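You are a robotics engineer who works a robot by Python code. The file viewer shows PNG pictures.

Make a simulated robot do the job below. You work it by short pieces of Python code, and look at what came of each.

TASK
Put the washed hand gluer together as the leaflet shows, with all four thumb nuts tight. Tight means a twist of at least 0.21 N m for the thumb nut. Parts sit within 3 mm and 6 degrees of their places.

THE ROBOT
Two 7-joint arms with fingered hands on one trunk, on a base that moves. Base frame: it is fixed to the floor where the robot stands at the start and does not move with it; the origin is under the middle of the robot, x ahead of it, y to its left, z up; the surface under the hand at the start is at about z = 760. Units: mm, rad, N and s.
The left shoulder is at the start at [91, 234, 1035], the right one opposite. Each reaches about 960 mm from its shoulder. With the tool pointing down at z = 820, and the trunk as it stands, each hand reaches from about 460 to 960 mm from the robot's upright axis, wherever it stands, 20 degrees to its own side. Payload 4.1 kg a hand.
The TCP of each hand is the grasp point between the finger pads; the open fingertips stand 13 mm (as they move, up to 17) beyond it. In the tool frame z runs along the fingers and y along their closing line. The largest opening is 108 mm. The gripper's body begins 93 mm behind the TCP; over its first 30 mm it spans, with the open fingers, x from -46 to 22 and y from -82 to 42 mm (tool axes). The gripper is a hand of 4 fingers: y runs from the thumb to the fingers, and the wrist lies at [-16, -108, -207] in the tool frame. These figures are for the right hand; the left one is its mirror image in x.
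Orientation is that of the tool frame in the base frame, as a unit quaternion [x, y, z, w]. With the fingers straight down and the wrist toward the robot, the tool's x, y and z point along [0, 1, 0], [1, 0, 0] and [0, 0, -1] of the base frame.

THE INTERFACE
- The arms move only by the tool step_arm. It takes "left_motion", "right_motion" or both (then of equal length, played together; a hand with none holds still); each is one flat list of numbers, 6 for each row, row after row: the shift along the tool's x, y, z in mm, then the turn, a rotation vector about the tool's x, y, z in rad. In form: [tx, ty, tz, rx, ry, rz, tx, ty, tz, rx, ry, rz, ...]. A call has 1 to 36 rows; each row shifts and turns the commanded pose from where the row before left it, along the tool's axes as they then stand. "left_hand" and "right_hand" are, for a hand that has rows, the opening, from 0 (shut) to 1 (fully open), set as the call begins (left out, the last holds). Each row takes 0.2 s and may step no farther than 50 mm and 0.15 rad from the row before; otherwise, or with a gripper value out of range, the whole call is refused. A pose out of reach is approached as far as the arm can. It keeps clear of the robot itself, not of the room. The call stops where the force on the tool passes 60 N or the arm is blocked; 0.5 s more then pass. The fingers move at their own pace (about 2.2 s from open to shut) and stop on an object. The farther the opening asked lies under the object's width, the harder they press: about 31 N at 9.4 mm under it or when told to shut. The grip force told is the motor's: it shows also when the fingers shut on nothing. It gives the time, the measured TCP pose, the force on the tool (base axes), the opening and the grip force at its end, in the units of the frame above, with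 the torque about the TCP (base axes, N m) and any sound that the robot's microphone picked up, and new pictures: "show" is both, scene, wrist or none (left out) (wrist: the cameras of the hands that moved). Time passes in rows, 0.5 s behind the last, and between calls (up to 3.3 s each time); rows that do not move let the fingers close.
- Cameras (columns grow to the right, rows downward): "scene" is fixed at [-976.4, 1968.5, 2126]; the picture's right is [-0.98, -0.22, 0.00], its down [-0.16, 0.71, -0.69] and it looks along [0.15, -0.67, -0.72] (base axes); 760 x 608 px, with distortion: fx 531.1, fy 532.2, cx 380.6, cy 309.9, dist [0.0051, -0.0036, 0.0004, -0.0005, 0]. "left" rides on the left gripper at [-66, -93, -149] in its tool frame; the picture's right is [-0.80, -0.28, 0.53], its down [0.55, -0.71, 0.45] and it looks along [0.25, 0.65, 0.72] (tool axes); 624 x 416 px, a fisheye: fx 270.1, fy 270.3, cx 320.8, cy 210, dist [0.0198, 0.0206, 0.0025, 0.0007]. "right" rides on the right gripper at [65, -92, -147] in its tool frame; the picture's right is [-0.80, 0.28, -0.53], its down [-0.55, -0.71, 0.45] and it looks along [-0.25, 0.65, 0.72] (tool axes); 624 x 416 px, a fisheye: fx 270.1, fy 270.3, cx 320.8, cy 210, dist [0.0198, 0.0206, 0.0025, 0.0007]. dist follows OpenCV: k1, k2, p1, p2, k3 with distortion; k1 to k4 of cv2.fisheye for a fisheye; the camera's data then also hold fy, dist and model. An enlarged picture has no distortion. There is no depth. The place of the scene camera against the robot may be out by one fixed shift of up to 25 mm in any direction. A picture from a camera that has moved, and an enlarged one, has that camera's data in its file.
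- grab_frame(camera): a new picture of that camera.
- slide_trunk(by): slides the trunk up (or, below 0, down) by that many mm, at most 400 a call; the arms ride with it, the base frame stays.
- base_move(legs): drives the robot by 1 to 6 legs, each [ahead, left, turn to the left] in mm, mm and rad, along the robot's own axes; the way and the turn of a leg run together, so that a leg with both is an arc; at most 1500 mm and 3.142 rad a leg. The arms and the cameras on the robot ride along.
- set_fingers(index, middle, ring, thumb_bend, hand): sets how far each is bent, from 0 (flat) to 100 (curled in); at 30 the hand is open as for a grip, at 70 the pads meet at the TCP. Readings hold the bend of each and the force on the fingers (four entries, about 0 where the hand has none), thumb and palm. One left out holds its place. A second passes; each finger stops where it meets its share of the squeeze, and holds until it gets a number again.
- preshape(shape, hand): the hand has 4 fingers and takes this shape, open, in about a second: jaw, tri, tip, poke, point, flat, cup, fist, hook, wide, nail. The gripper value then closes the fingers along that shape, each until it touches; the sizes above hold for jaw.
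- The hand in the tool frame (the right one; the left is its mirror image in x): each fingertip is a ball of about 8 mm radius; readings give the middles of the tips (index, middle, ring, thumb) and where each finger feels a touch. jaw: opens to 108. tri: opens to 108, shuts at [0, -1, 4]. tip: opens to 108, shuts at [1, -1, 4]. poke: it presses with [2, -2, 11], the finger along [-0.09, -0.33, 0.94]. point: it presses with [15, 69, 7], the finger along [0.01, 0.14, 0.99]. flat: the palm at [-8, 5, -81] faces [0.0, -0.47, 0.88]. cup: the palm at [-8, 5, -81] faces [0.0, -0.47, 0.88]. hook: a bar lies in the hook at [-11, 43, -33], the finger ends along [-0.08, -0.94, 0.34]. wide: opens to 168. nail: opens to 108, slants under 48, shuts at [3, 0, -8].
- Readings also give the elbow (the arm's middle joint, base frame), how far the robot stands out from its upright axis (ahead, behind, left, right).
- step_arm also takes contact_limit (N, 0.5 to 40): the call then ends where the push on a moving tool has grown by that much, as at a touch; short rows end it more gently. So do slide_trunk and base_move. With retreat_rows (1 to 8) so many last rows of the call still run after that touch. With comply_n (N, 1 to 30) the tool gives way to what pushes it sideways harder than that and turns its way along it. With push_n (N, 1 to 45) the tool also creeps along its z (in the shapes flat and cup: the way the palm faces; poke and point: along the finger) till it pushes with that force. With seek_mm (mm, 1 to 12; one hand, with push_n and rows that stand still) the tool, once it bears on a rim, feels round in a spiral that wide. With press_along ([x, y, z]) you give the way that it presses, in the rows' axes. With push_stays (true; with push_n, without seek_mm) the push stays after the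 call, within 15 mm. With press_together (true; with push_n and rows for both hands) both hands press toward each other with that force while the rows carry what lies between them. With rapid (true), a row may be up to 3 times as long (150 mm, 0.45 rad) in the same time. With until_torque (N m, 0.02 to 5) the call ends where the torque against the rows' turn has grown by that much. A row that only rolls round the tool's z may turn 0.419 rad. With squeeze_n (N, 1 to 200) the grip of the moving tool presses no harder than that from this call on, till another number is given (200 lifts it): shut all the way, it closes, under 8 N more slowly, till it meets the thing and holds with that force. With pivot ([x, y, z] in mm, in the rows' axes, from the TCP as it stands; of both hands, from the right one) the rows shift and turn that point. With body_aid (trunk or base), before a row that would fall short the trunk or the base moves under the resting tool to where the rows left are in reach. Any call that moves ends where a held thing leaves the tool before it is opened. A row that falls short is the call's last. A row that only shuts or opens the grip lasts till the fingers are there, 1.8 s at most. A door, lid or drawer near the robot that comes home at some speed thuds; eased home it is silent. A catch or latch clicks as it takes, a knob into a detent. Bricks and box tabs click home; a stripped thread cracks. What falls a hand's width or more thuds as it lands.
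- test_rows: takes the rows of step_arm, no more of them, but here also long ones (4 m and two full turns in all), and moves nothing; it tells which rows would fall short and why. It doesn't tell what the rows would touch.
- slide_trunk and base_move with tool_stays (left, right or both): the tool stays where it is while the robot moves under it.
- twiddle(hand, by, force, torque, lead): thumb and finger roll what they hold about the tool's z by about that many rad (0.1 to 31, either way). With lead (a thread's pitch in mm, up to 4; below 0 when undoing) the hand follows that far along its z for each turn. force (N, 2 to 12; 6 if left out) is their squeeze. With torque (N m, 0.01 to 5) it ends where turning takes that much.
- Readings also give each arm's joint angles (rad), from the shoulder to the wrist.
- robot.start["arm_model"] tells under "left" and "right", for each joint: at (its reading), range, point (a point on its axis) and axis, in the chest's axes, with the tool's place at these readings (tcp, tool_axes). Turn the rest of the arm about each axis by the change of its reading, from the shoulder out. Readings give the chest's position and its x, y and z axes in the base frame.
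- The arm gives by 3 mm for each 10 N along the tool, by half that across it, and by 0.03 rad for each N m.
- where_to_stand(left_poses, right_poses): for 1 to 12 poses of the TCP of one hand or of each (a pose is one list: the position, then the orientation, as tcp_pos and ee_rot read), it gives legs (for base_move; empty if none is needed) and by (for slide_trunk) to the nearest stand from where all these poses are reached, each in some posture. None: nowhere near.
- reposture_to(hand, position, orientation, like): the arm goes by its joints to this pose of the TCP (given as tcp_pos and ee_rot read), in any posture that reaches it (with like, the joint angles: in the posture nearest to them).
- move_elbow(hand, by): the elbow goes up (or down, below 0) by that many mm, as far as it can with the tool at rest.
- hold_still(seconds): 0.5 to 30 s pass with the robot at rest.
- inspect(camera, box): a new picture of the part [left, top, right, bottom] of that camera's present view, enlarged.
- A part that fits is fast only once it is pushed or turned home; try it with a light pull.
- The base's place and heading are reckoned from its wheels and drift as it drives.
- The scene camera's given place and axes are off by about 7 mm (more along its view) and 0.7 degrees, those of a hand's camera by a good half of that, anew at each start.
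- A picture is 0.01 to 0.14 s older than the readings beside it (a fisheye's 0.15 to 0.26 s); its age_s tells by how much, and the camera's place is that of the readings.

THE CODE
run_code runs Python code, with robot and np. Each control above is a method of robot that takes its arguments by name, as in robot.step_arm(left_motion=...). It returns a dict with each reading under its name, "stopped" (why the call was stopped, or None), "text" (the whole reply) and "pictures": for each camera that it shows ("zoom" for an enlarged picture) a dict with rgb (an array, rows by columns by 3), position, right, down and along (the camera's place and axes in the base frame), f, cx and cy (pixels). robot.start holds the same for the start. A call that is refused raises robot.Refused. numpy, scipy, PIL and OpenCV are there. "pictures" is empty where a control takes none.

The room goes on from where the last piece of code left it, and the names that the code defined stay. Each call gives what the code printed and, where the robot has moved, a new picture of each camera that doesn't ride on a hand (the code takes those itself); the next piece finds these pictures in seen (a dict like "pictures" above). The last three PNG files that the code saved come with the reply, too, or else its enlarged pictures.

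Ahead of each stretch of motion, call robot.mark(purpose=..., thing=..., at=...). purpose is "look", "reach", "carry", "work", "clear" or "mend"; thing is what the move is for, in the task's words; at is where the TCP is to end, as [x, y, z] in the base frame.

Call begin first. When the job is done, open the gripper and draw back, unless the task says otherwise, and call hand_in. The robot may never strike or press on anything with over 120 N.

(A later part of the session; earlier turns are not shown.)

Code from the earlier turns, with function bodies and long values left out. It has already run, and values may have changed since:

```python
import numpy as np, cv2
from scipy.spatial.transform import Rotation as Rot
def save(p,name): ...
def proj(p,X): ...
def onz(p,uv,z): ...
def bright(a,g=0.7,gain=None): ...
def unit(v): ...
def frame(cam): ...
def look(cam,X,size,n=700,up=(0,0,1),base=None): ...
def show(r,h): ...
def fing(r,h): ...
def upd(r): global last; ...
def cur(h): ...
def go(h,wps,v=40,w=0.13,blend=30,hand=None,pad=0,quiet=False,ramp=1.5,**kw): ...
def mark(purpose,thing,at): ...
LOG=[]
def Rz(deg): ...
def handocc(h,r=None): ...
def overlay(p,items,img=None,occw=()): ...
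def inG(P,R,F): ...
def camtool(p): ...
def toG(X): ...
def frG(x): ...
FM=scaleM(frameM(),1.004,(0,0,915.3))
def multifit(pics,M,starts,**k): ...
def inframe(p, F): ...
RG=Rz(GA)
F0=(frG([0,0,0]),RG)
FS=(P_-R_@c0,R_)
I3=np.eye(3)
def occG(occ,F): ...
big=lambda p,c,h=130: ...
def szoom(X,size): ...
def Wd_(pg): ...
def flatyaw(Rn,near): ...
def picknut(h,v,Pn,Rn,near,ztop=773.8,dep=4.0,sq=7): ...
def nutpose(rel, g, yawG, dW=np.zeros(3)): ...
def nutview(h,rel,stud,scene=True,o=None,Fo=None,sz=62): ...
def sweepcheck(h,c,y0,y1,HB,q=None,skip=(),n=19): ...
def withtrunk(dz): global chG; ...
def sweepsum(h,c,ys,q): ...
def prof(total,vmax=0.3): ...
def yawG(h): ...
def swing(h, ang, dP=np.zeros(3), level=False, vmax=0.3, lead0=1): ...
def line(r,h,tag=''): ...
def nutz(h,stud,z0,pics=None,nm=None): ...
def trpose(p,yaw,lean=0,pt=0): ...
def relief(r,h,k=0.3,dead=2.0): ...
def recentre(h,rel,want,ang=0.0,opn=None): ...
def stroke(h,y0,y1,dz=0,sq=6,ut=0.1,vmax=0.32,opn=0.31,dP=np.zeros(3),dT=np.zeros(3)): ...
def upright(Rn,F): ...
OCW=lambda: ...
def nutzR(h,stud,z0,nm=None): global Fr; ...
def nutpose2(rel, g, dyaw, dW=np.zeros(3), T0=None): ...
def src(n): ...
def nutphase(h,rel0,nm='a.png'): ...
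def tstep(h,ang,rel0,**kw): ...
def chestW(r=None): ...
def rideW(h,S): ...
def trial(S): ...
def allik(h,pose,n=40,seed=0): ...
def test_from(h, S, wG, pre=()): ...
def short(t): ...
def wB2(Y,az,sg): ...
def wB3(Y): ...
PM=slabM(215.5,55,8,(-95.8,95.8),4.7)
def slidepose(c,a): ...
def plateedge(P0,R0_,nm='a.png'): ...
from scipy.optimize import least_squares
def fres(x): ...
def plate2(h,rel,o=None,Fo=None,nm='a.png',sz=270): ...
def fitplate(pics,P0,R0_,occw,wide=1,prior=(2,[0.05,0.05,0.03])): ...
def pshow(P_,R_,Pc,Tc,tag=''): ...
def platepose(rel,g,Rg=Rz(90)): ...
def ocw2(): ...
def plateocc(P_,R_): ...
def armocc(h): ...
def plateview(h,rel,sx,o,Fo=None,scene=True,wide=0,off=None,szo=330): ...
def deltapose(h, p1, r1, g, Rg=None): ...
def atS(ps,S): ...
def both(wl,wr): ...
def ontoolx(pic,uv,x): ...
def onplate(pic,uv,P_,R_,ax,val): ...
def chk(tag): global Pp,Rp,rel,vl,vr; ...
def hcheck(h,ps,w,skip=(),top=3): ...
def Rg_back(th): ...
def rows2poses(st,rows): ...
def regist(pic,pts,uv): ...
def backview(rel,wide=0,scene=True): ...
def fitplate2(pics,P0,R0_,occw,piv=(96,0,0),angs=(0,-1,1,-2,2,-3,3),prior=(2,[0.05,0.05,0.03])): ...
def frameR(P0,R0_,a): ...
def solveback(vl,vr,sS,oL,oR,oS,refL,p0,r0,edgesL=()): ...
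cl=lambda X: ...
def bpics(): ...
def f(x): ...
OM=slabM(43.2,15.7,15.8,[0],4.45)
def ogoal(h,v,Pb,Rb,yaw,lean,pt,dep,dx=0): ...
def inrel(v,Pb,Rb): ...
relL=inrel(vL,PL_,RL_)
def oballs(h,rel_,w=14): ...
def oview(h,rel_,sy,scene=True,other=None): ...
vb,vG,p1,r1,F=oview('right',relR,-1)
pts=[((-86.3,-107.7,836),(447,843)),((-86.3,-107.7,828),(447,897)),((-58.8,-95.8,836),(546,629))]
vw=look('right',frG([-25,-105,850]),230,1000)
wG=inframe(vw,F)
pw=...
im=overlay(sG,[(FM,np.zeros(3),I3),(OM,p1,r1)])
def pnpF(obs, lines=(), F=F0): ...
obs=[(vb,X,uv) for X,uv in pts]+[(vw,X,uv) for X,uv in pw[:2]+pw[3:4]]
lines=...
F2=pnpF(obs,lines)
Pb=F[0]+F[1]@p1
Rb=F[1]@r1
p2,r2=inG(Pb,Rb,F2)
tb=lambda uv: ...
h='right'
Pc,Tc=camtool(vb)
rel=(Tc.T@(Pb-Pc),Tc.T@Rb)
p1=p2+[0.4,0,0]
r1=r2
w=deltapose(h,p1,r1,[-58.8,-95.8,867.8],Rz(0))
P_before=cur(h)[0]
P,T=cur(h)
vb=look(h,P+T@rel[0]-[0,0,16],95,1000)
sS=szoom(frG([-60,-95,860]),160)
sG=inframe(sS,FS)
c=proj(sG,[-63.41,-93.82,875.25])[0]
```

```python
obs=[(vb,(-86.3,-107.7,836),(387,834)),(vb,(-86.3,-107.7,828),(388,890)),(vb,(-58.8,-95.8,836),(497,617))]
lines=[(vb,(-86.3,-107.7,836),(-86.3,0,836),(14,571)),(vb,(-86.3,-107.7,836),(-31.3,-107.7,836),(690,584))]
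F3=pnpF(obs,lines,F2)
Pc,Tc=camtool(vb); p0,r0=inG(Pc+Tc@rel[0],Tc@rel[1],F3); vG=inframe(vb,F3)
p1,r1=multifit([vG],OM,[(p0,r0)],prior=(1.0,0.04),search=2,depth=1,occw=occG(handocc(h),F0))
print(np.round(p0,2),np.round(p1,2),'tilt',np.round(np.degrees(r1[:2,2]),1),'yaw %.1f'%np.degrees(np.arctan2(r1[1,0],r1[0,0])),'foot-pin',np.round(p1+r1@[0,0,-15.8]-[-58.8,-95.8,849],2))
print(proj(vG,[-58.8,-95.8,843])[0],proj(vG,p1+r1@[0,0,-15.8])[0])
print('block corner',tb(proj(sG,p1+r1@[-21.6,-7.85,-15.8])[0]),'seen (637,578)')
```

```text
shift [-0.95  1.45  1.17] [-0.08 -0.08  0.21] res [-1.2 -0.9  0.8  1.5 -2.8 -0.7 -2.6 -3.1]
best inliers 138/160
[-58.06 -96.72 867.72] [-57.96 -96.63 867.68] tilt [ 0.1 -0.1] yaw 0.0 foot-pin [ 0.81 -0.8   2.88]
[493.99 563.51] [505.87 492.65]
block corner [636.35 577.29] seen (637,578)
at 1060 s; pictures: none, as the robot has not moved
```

```python
wA=deltapose(h,p1,r1,[-58.7,-95.9,865.5],Rz(0)); wB=deltapose(h,p1,r1,[-58.7,-95.9,852.0],Rz(0))
P_before=cur(h)[0]
r=go(h,[wA,wB],v=2.2,blend=0.5,pad=1,contact_limit=3); print('moved',np.round(RG.T@(cur(h)[0]-P_before),2)); fing(r,h)
P,T=cur(h); vb=look(h,P+T@rel[0]-[0,0,10],95,1000); save(vb['rgb'],'a.png')
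```

```text
t 1062.3 right P [ 375.8 -137.8  844.7] yaw 96.40 z-axis [0.341, 0.074, -0.937] w 11.7 grip 7.0 F [0.4, -0.2, 1.3] M [0.04, -0.01, 0.01] | stopped: None
   > right joints allow a turn about the tool's z of: [0.524, -4.363]
   rows 10 err [-0.31 -0.52  0.38] [1.9 1.8 0. ]
moved [ -1.08   0.22 -15.3 ]
   tips [[2.4, 12.6, -8.4], [-8.7, -1.6, -64.0], [-27.6, -5.3, -71.3], [1.0, -14.2, -10.1]] ff [4.2, 0.0, 0.1, 0.0, 5.3, 0.1] bend [72.0, 100.0, 100.0, 30.0] q [0.812, 1.389, -0.761, 2.049, -1.311, 0.887, 2.171]
at 1062 s; pictures: scene, a.png
```

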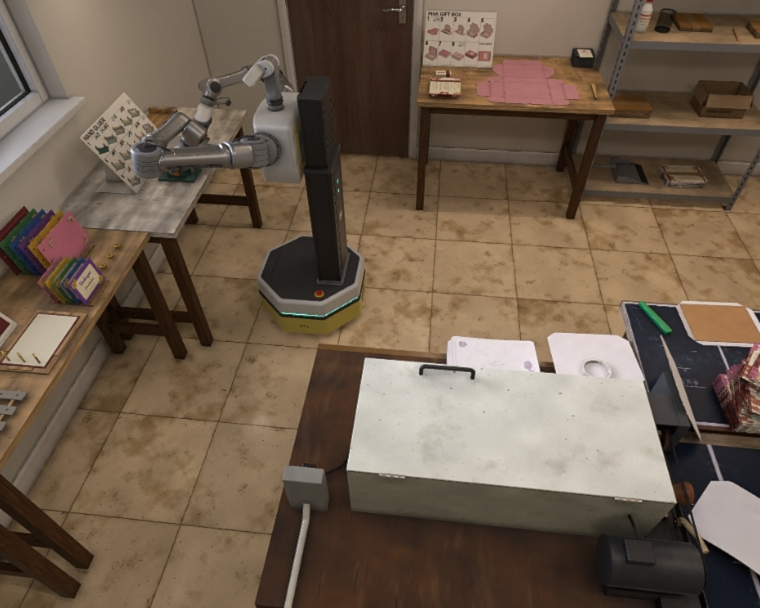

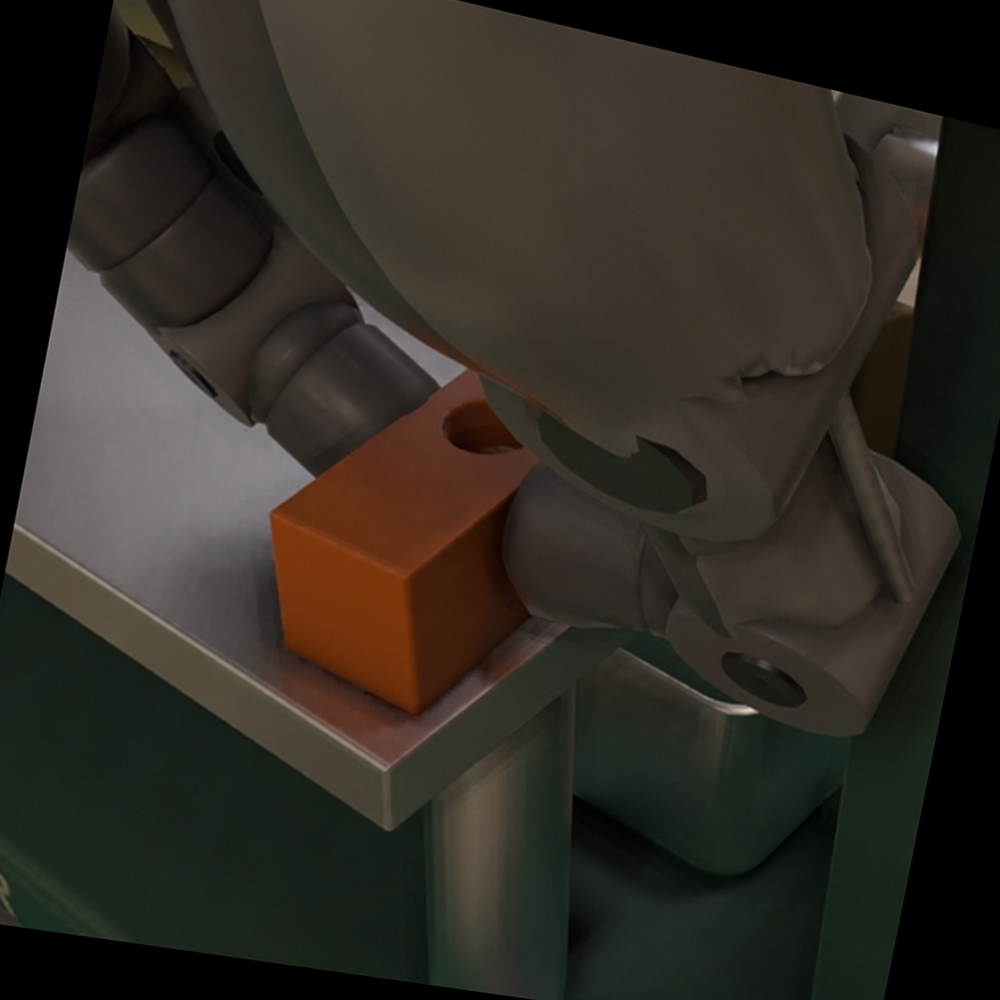

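```python
obs=[(vb,(-86.3,-107.7,836),(387,770)),(vb,(-86.3,-107.7,828),(389,831))]
lines=[(vb,(-86.3,-107.7,836),(-86.3,0,836),(17,524)),(vb,(-86.3,-107.7,836),(-31.3,-107.7,836),(571,627))]
F3=pnpF(obs,lines,F3)
Pc,Tc=camtool(vb); p0,r0=inG(Pc+Tc@rel[0],Tc@rel[1],F3); vG=inframe(vb,F3)
p1,r1=multifit([vG],OM,[(p0,Rz(a)@r0) for a in (0,3,6)],prior=(1.0,0.05),search=2,depth=1,occw=occG(handocc(h),F0))
print(np.round(p0,2),np.round(p1,2),'tilt',np.round(np.degrees(r1[:2,2]),1),'yaw %.1f'%np.degrees(np.arctan2(r1[1,0],r1[0,0])))
for nm,(a_,b_),z in (('block front top edge',((271,514),(408,578)),851.8),('block side top',((408,578),(535,463)),851.8),('block left top',((271,514),(470,371)),851.8),('plate front',((17,524),(387,770)),836),('plate end',((387,770),(571,627)),836)):
    d=onz(vG,b_,z)-onz(vG,a_,z); print(nm,np.degrees(np.arctan2(d[1],d[0])))
save(overlay(vG,[(OM,p1,r1),(PM,np.array([-58.8,0,836]),Rz(90))]),'a.png')
```

```text
shift [ 0.58  1.75 -3.84] [-0.   -0.01  0.03] res [-0.7 -0.8  0.4  1.  -0.4 -0.2]
best inliers 128/161
[-60.58 -97.43 854.56] [-60.91 -97.25 854.49] tilt [-1.2  2.1] yaw 4.2
block front top edge -83.61309524286219
block side top 7.645968558893964
block left top 3.998690634141889
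plate front -89.98415174734785
plate end 0.3066662580285736
at 1062 s; pictures: a.png
```

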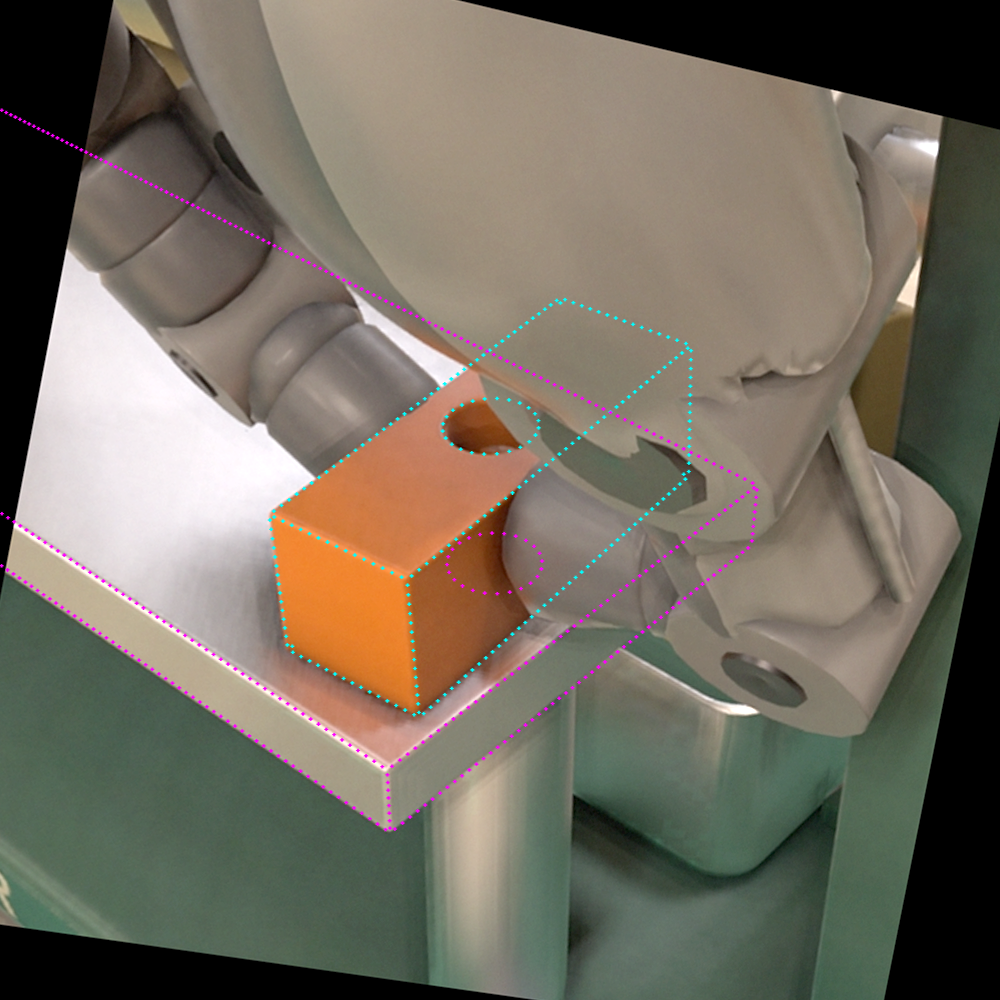

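```python
P,T=cur(h); c=P+T@rel[0]; dR=Rz(-4.0)
w=(c+dR@(P-c)+[0,0,-0.8],dR@T)
mark('work','right orange block',w[0])
r=go(h,[w],v=2,w=0.025,pad=1,contact_limit=3); fing(r,h)
P,T=cur(h); vb=look(h,P+T@rel[0]-[0,0,10],95,1000); save(bright(vb['rgb']),'a.png')
```

```text
t 1064.0 right P [ 376.  -137.6  844.3] yaw 92.08 z-axis [0.344, 0.048, -0.938] w 11.8 grip 7.1 F [3.0, -0.7, 3.8] M [-0.01, -0.03, 0.03] | stopped: None
   > right joints allow a turn about the tool's z of: [0.349, -4.363]
   > heard: snap
   rows 6 err [0.16 0.37 0.4 ] [-0.8  1.8 -5.5]
   tips [[2.4, 12.6, -8.4], [-8.7, -1.6, -64.0], [-27.6, -5.3, -71.3], [0.9, -14.4, -9.6]] ff [5.1, 0.0, 0.0, 0.0, 5.8, 0.0] bend [73.0, 100.0, 100.0, 30.0] q [0.829, 1.401, -0.773, 2.075, -1.374, 0.86, 2.29]
at 1064 s; pictures: scene, a.png
```

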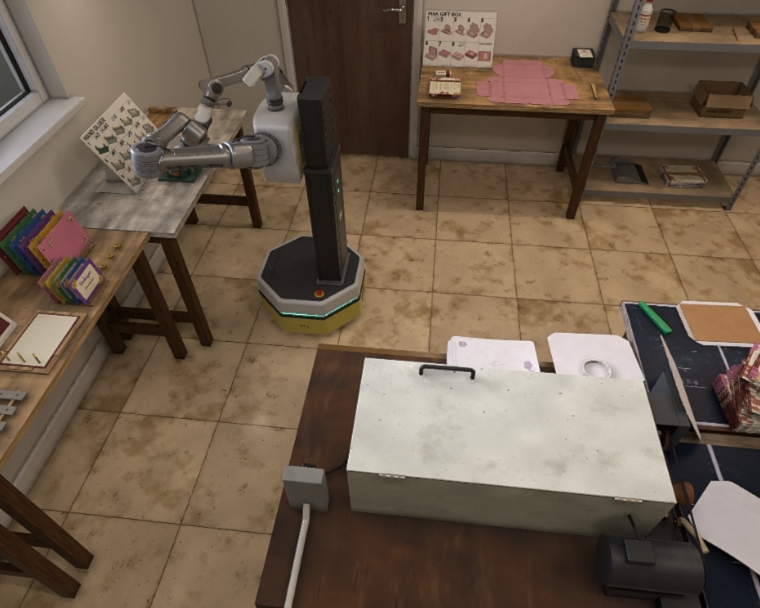

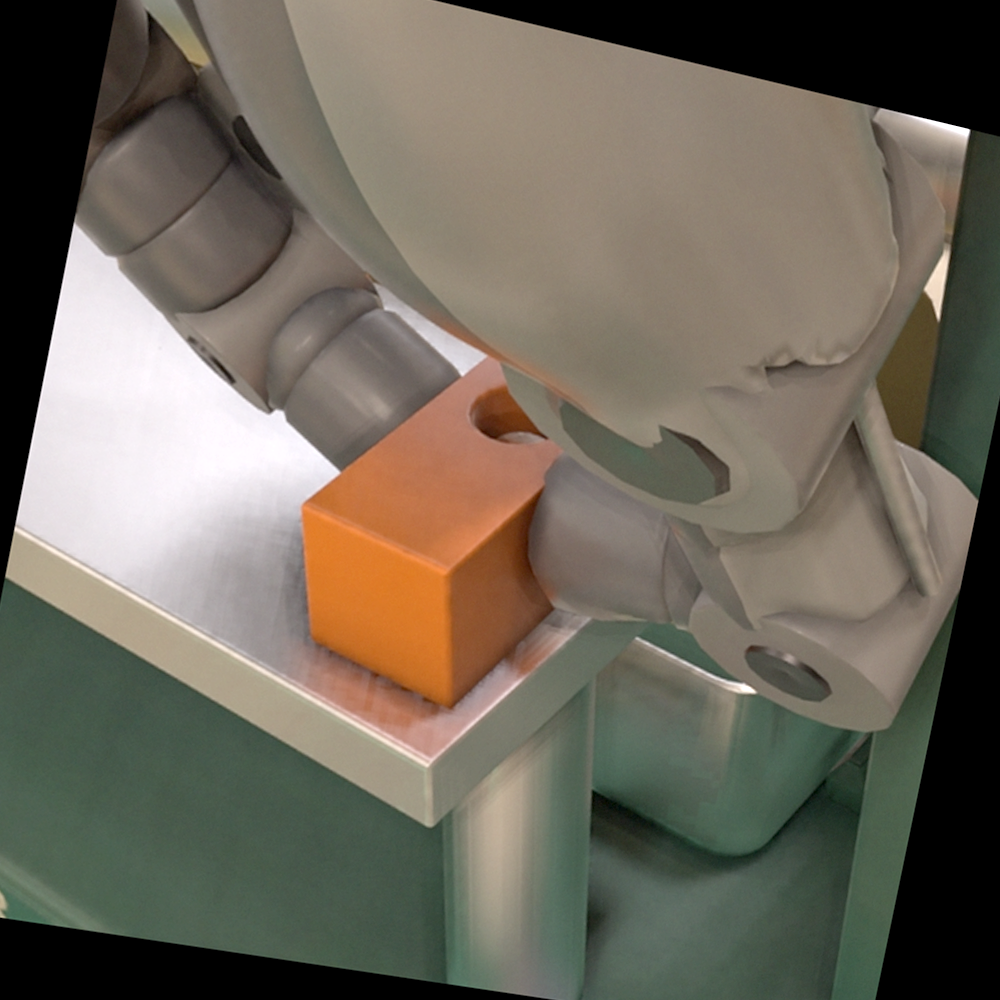

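```python
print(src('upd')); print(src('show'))
print(r['text'][-900:])
cands=[(k,type(v).__name__,len(v)) for k,v in list(globals().items()) if isinstance(v,(list,dict)) and len(v)>25 and not k.startswith('__')]
print(cands)
hits=[k for k,v in list(globals().items()) if isinstance(v,dict) and isinstance(v.get('text'),str) and 'heard' in v['text']]
print(hits)
obs=[(vb,(-86.3,-107.7,836),(430,766)),(vb,(-86.3,-107.7,828),(430,827))]
lines=[(vb,(-86.3,-107.7,836),(-86.3,0,836),(18,527)),(vb,(-86.3,-107.7,836),(-31.3,-107.7,836),(591,620))]
F3=pnpF(obs,lines,F3)
Pc,Tc=camtool(vb); p0,r0=inG(Pc+Tc@rel[0],Tc@rel[1],F3); vG=inframe(vb,F3)
p1,r1=multifit([vG],OM,[(np.array([-58.8,-95.8,851.8]),Rz(a)) for a in (-2,0,2,4)],prior=(1.0,0.05),search=2,depth=1,occw=occG(handocc(h),F0))
print(np.round(p0,2),np.round(p1,2),'tilt',np.round(np.degrees(r1[:2,2]),1),'yaw %.1f'%np.degrees(np.arctan2(r1[1,0],r1[0,0])))
for nm,(a_,b_),z in (('block front top edge',((303,506),(448,571)),851.8),('block side top',((448,571),(561,456)),851.8),('block left top',((303,506),(490,357)),851.8),('plate front',((18,527),(430,766)),836),('plate end',((430,766),(591,620)),836)):
    d=onz(vG,b_,z)-onz(vG,a_,z); print(nm,np.degrees(np.arctan2(d[1],d[0])))
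```

```text
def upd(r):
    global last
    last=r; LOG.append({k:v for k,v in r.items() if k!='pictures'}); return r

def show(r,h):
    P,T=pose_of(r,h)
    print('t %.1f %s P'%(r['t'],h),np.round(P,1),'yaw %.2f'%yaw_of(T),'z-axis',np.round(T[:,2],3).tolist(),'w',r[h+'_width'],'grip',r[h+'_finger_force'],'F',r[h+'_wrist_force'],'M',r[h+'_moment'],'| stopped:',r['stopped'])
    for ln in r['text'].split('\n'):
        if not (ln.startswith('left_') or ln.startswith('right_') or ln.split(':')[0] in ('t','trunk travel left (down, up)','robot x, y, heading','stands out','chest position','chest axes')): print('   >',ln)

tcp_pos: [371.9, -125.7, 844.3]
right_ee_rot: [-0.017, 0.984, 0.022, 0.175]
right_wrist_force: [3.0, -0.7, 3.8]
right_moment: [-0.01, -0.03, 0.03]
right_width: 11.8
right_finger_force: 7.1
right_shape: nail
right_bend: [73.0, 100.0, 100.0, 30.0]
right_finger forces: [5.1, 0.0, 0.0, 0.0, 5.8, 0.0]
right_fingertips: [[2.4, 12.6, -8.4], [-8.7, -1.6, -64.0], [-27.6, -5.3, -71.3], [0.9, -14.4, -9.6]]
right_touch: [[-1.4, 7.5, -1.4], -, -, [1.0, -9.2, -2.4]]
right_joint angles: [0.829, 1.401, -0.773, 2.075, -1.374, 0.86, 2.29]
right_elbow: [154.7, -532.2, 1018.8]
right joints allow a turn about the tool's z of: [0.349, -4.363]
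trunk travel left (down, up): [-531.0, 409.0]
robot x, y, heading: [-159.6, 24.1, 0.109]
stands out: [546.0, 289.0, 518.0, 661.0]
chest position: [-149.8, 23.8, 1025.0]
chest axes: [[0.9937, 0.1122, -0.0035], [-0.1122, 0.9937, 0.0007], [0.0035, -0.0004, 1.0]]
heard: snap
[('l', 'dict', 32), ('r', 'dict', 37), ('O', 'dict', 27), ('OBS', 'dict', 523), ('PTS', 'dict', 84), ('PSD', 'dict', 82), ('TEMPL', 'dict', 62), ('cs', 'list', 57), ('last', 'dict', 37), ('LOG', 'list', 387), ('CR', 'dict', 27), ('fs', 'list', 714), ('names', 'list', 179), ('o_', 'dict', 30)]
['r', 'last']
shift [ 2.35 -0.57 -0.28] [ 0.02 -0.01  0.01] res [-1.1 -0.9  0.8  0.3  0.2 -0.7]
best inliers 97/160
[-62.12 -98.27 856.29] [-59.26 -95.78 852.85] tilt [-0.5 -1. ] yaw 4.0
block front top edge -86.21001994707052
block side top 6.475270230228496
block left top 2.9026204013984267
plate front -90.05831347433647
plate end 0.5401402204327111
at 1064 s; pictures: none, as the robot has not moved
```

```python
for e in LOG:
    t=e.get('text','')
    hs=[l for l in t.split('\n') if 'heard' in l]
    if hs:
        print(e.get('t'),hs,'L',np.round(e['left_tcp_pos']).tolist(),e['left_width'],e['left_wrist_force'],'R',np.round(e['right_tcp_pos']).tolist(),e['right_width'],e['right_wrist_force'],e.get('stopped'))
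print(len(LOG),LOG[0].get('t'))
```

```text
1064.0 ['heard: snap'] L [331.0, 206.0, 870.0] 8.8 [-0.4, 0.6, -0.3] R [372.0, -126.0, 844.0] 11.8 [3.0, -0.7, 3.8] None
387 2.9
at 1064 s; pictures: none, as the robot has not moved
```

```python
for e in LOG[-7:]:
    print(e['t'],e['left_width'],e['left_finger_force'],e['left_finger forces'],e['left_fingertips'][0],e['left_fingertips'][3],e.get('left_touch'))
P,T=cur('left'); v=look('left',P+T@relL[0],110,900); save(bright(v['rgb']),'a.png')
v2=frame('left'); save(v2['rgb'],'b.png')
s=szoom(frG([-60,240,820]),400); save(s['rgb'],'c.png')
```

```text
1047.8 23.8 0.1 [0.0, 0.0, 0.0, 0.1, 0.0, 0.0] [-2.2, 19.9, -7.3] [-0.5, -20.0, -9.0] None
1050.5 23.8 0.1 [0.0, 0.0, 0.0, 0.0, 0.0, 0.0] [-2.2, 19.9, -7.3] [-0.5, -20.0, -9.0] None
1052.0 13.0 6.9 [5.9, 0.0, 0.0, 0.0, 5.9, 0.0] [-2.4, 12.8, -7.8] [-0.1, -15.2, -8.1] [[-2.5, 6.3, -8.0], None, None, [-1.0, -9.4, -9.2]]
1058.1 12.0 7.4 [5.6, 0.0, 0.0, 0.0, 5.6, 0.0] [-2.1, 12.9, -6.8] [-0.1, -15.2, -8.1] [[-1.7, 8.6, -7.7], None, None, [-1.8, -7.6, -9.7]]
1059.8 12.0 7.1 [5.5, 0.1, 0.0, 0.1, 5.5, 0.0] [-2.1, 12.9, -6.8] [-0.1, -15.2, -8.1] [[-2.6, 7.6, -7.1], None, None, [-1.2, -7.9, -9.2]]
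1062.3 9.3 7.1 [4.9, 0.0, 0.0, 0.0, 4.9, 0.0] [-2.5, 11.9, -6.5] [-1.0, -13.6, -9.2] [[1.0, 7.8, -1.1], None, None, [4.3, -8.2, -1.2]]
1064.0 8.8 7.2 [5.8, 0.1, 0.1, 0.0, 5.8, 0.0] [-2.5, 11.9, -6.5] [-1.0, -13.6, -9.2] [[1.4, 7.3, -1.4], None, None, [4.2, -8.3, -1.7]]
at 1064 s; pictures: a.png, b.png, c.png
```

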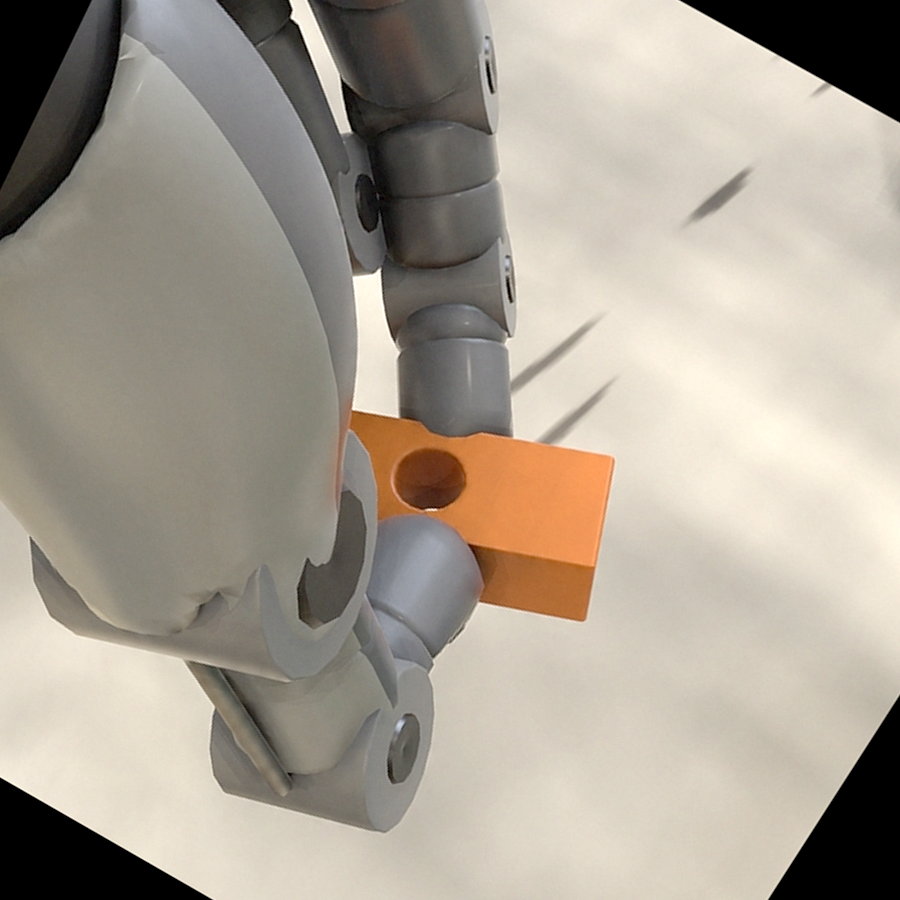

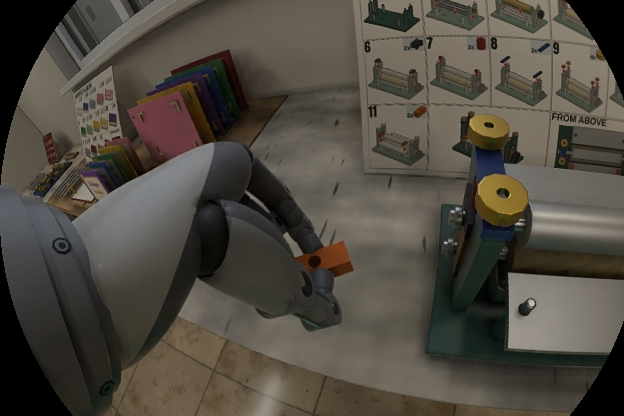

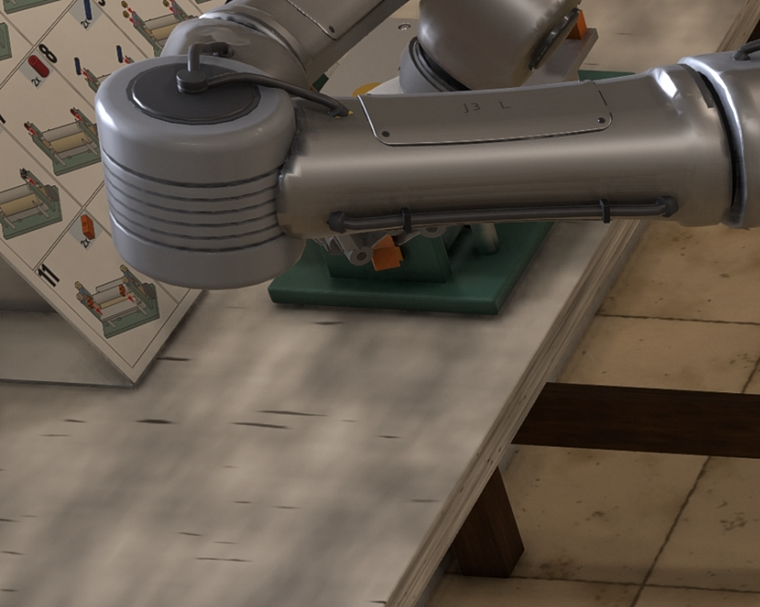

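```python
Pc,Tc=camtool(v)
Pt,Rt=multifit(v,OM,[(Pc+Tc@relL[0]+[0,0,-d],Tc@relL[1]) for d in (0,2,4,6)],prior=(2,0.08),search=3,depth=2,occw=handocc('left'))
relL2=(Tc.T@(Pt-Pc),Tc.T@Rt); print(np.round(relL[0],2),np.round(relL2[0],2),'tilt',np.round(np.degrees(Rt[:2,2]),1),np.round(Rot.from_matrix(relL[1].T@relL2[1]).as_rotvec(degrees=True),1))
for x in ([1.4,7.3,-1.4],[4.2,-8.3,-1.7],[-2.5,11.9,-6.5],[-1,-13.6,-9.2]): print(np.round(relL2[1].T@(np.array(x)-relL2[0]),1))
save(overlay(v,[(OM,Pt,Rt)],occw=handocc('left')),'a.png')
print(np.round(toG(Pt),1))
for e in LOG[-7:]:
    print(e['t'],e['right_width'],e['right_finger_force'],e['right_fingertips'][0],e['right_fingertips'][3],e.get('right_touch'),e['left_wrist_force'],e.get('left_mean force'))
v3=look('left',frG([175,215,810]),130,900); save(bright(v3['rgb']),'b.png')
```

```text
best inliers 125/136
[ -3.57  -0.01 -14.1 ] [ -3.24  -0.14 -12.08] tilt [-2.4 -1.9] [-3.  -0.3 -3.1]
[  1.4  -7.2 -11.7]
[  3.3   8.6 -12. ]
[ -0.4 -12.   -5.7]
[ 0.5 13.6 -3.2]
[-62.3 239.3 877.2]
1047.8 27.6 0.1 [1.6, 22.2, -8.0] [-0.1, -21.1, -9.5] None [-0.4, -0.4, 0.2] None
1050.5 27.6 0.0 [1.6, 22.2, -8.0] [-0.1, -21.1, -9.5] None [0.5, -0.1, 0.5] None
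1052.0 13.2 7.2 [3.0, 13.0, -8.2] [0.8, -15.1, -9.2] [[2.5, 8.0, -7.5], None, None, [0.7, -8.7, -9.0]] [-0.1, -0.4, 0.3] [-0.05, 0.08, 0.33]
1058.1 12.6 7.2 [1.6, 12.8, -8.1] [0.8, -15.1, -9.2] [[3.0, 7.6, -7.8], None, None, [0.8, -8.3, -8.9]] [-0.4, -0.8, 0.0] None
1059.8 12.6 7.6 [1.6, 12.8, -8.1] [0.8, -15.1, -9.2] [[2.2, 8.2, -8.5], None, None, [1.0, -8.3, -9.5]] [0.0, 0.3, -0.9] [-0.12, 0.23, 0.21]
1062.3 11.7 7.0 [2.4, 12.6, -8.4] [1.0, -14.2, -10.1] [[-1.7, 8.2, -1.3], None, None, [-3.0, -8.2, -2.4]] [0.0, 0.4, -0.2] None
1064.0 11.8 7.1 [2.4, 12.6, -8.4] [0.9, -14.4, -9.6] [[-1.4, 7.5, -1.4], None, None, [1.0, -9.2, -2.4]] [-0.4, 0.6, -0.3] None
at 1064 s; pictures: a.png, b.png
```

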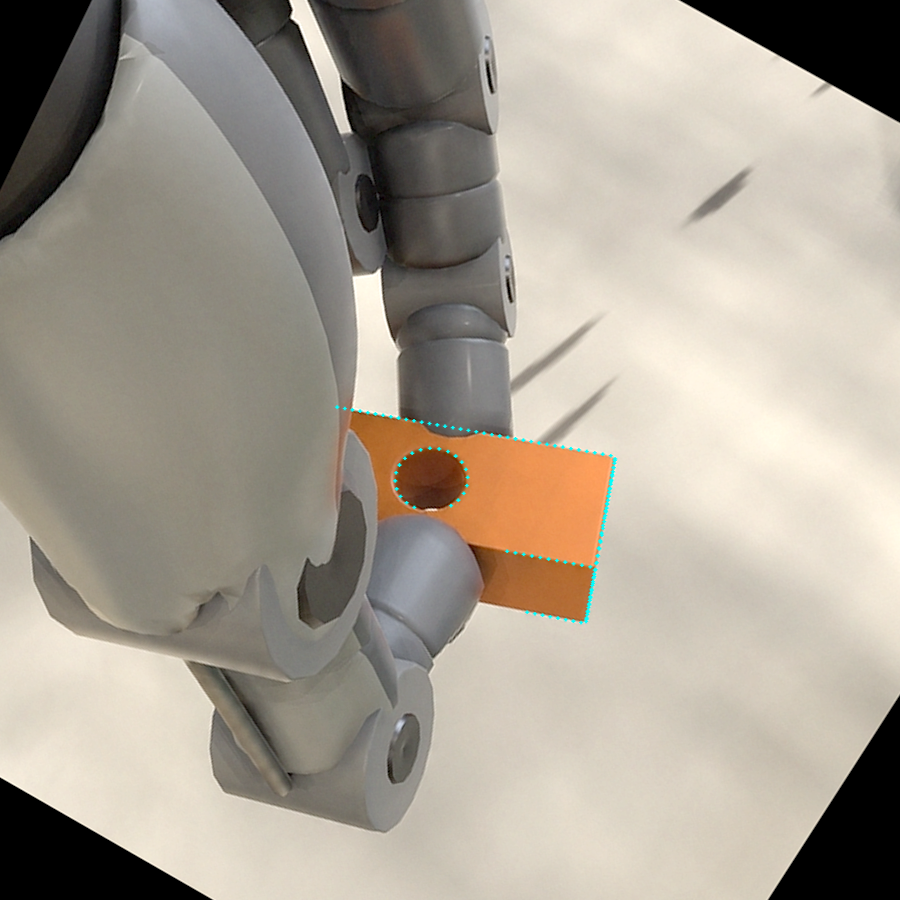

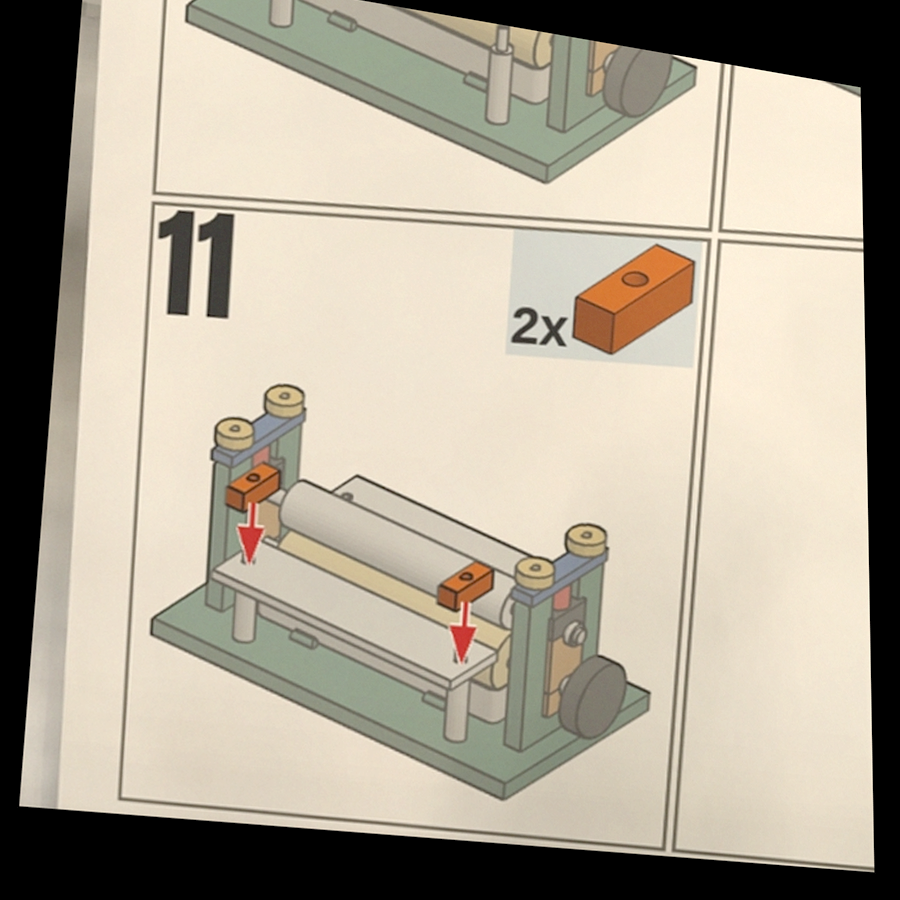

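```python
relL=relL2
h='right'; P,T=cur(h); c=P+T@rel[0]; dR=Rz(-4.5)
w=(c+dR@(P-c)+[0.4,0,0.3],dR@T)
r=go(h,[w],v=2,w=0.025,pad=2,contact_limit=5); fing(r,h); print(r['left_width'],r.get('left_touch'))
P,T=cur(h); vb=look(h,P+T@rel[0]-[0,0,10],95,1000); save(bright(vb['rgb']),'a.png')
```

```text
t 1065.9 right P [ 376.4 -139.1  843.5] yaw 87.68 z-axis [0.347, 0.022, -0.938] w 11.2 grip 6.4 F [0.3, -1.5, 2.0] M [-0.02, 0.02, -0.01] | stopped: None
   > right joints allow a turn about the tool's z of: [0.349, -4.538]
   > heard: pop
   rows 7 err [-0.04 -1.31 -1.1 ] [ 1.5 -0.6  1.6]
   tips [[2.4, 12.6, -8.4], [-8.7, -1.6, -64.0], [-27.6, -5.3, -71.3], [0.9, -14.4, -9.6]] ff [4.3, 0.1, 0.0, 0.0, 5.6, 0.1] bend [73.0, 100.0, 100.0, 30.0] q [0.845, 1.414, -0.784, 2.103, -1.452, 0.84, 2.424]
8.4 [[2.8, 8.5, -1.0], None, None, [3.9, -8.2, -1.0]]
at 1066 s; pictures: scene, a.png
```

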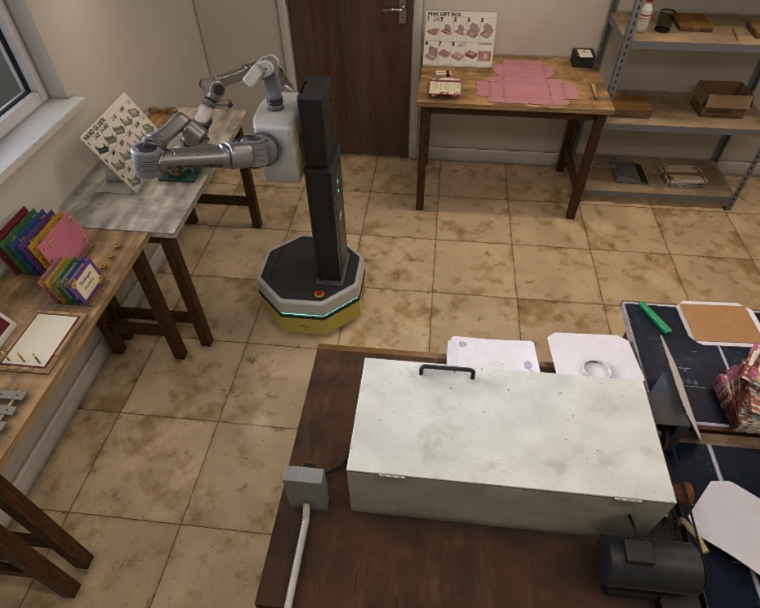

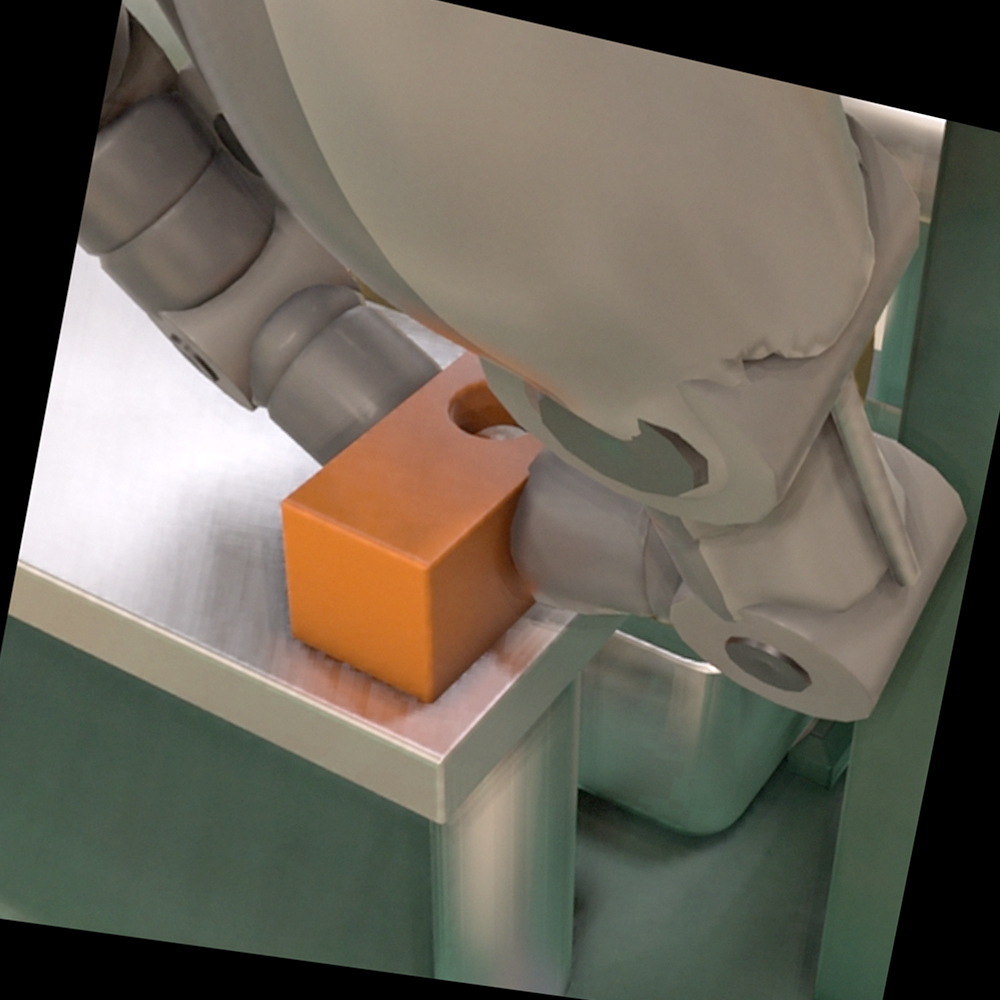

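```python
obs=[(vb,(-86.3,-107.7,836),(441,762)),(vb,(-86.3,-107.7,828),(442,823))]
lines=[(vb,(-86.3,-107.7,836),(-86.3,0,836),(19,561)),(vb,(-86.3,-107.7,836),(-31.3,-107.7,836),(577,615))]
F3=pnpF(obs,lines,F3)
Pc,Tc=camtool(vb); p0,r0=inG(Pc+Tc@rel[0],Tc@rel[1],F3); vG=inframe(vb,F3)
p1,r1=multifit([vG],OM,[(np.array([-58.8,-95.8,851.8]),Rz(a)) for a in (-4,-2,0,2,4)],prior=(1.0,0.05),search=2,depth=1,occw=occG(handocc(h),F0))
print(np.round(p0,2),np.round(p1,2),'tilt',np.round(np.degrees(r1[:2,2]),1),'yaw %.1f'%np.degrees(np.arctan2(r1[1,0],r1[0,0])))
for nm,(a_,b_),z in (('block front top edge',((282,501),(427,566)),851.8),('block front bottom',((292,634),(429,703)),836),('block left top',((282,501),(466,352)),851.8),('plate front',((19,561),(441,762)),836),('plate end',((441,762),(577,615)),836)):
    d=onz(vG,b_,z)-onz(vG,a_,z); print(nm,np.degrees(np.arctan2(d[1],d[0])))
save(overlay(vG,[(OM,p1,r1),(PM,np.array([-58.8,0,836]),Rz(90))]),'a.png')
print(r['text'][-1300:])
```

```text
shift [ 0.67  0.5  -1.34] [ 0.   -0.01  0.02] res [-0.4 -0.5  0.2  0.4 -0.1 -0.3]
best inliers 108/168
[-62.88 -98.37 856.81] [-59.75 -95.65 852.98] tilt [ 2.3 -1.7] yaw 0.8
block front top edge -91.2300152960013
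block front bottom -92.24311737910145
block left top -1.2646949999747399
plate front -90.02885777266673
plate end 0.25494287503340646
nail
left_bend: [72.0, 100.0, 100.0, 29.0]
left_finger forces: [5.9, 0.0, 0.0, 0.0, 5.9, 0.0]
left_fingertips: [[-2.5, 11.9, -6.5], [9.1, -2.5, -64.4], [26.6, -5.0, -70.8], [-1.0, -13.6, -9.2]]
left_touch: [[2.8, 8.5, -1.0], -, -, [3.9, -8.2, -1.0]]
left_joint angles: [1.581, 1.026, -1.286, 2.34, -2.093, 1.695, -0.803]
left_elbow: [192.0, 517.7, 1126.2]
right_tcp_pos: [372.3, -127.2, 843.5]
right_ee_rot: [0.021, 0.984, 0.016, 0.176]
right_wrist_force: [0.3, -1.5, 2.0]
right_mean force: [0.32, -0.95, 2.18]
right_moment: [-0.02, 0.02, -0.01]
right_width: 11.2
right_finger_force: 6.4
right_shape: nail
right_bend: [73.0, 100.0, 100.0, 30.0]
right_finger forces: [4.3, 0.1, 0.0, 0.0, 5.6, 0.1]
right_fingertips: [[2.4, 12.6, -8.4], [-8.7, -1.6, -64.0], [-27.6, -5.3, -71.3], [0.9, -14.4, -9.6]]
right_touch: [[-0.1, 7.1, -3.6], -, -, [-0.5, -8.6, -3.3]]
right_joint angles: [0.845, 1.414, -0.784, 2.103, -1.452, 0.84, 2.424]
right_elbow: [151.1, -532.4, 1028.7]
right joints allow a turn about the tool's z of: [0.349, -4.538]
trunk travel left (down, up): [-531.0, 409.0]
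robot x, y, heading: [-159.6, 24.1, 0.109]
stands out: [547.0, 289.0, 518.0, 661.0]
chest position: [-149.8, 23.7, 1025.0]
chest axes: [[0.9937, 0.1122, -0.0035], [-0.1122, 0.9937, 0.0009], [0.0036, -0.0005, 1.0]]
heard: pop
at 1066 s; pictures: a.png
```

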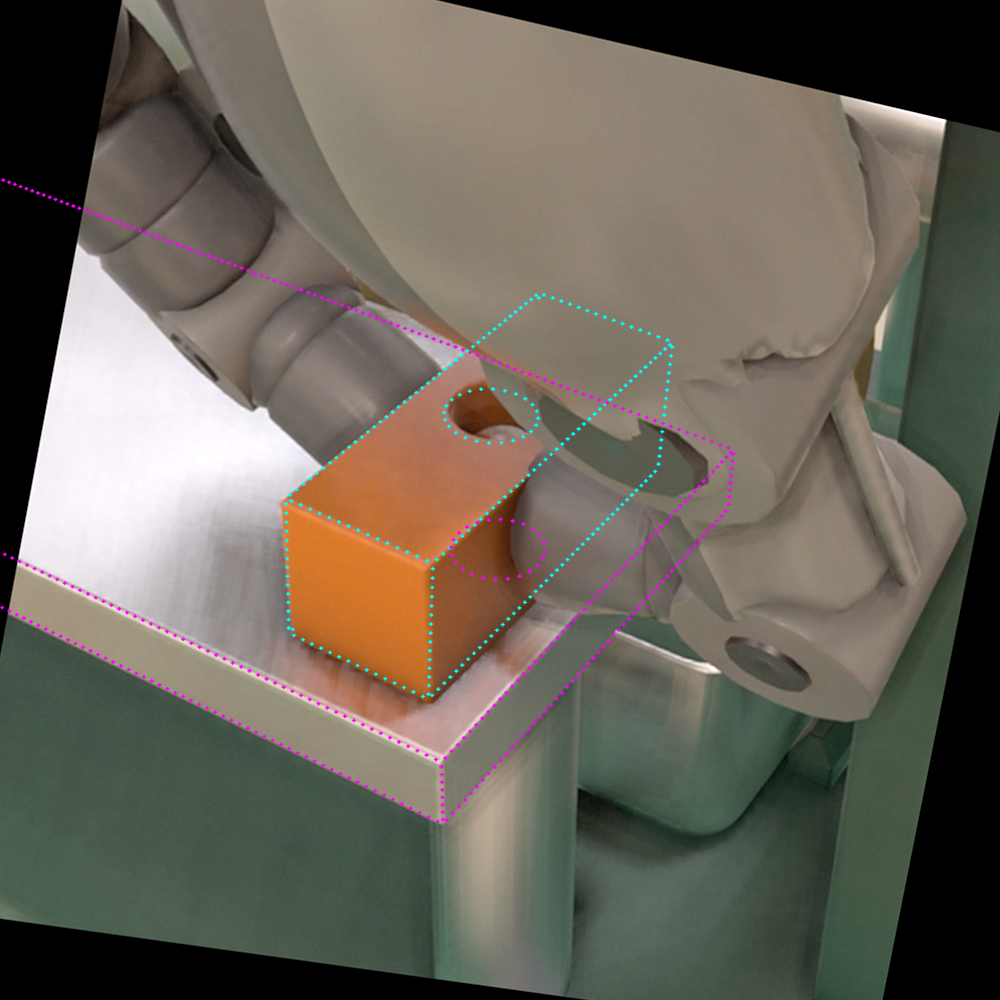

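```python
P,T=cur(h); pa=(T.T@np.array([0,0,-1.])).tolist()
mark('work','right orange block',P-[0,0,1])
r=upd(robot.step_arm(right_motion=[0]*(6*4),push_n=5,press_along=pa)); show(r,h); fing(r,h); print(r.get('right_mean force'),r['left_width'],r.get('left_touch'))
P,T=cur(h); vb=look(h,P+T@rel[0]-[0,0,10],95,1000); save(bright(vb['rgb']),'a.png')
```

```text
t 1067.2 right P [ 376.4 -139.1  843.2] yaw 87.68 z-axis [0.349, 0.022, -0.937] w 11.4 grip 7.3 F [2.2, -1.0, 4.3] M [0.0, 0.02, -0.03] | stopped: None
   > right joints allow a turn about the tool's z of: [0.349, -4.538]
   tips [[2.4, 12.6, -8.4], [-8.7, -1.6, -64.0], [-27.6, -5.3, -71.3], [0.9, -14.4, -9.6]] ff [4.9, 0.0, 0.0, 0.1, 6.6, 0.1] bend [73.0, 100.0, 100.0, 30.0] q [0.845, 1.414, -0.784, 2.103, -1.452, 0.838, 2.424]
[1.38, -1.41, 4.53] 8.4 [[2.1, 7.6, -1.1], None, None, [4.7, -7.4, -0.9]]
at 1067 s; pictures: scene, a.png
```

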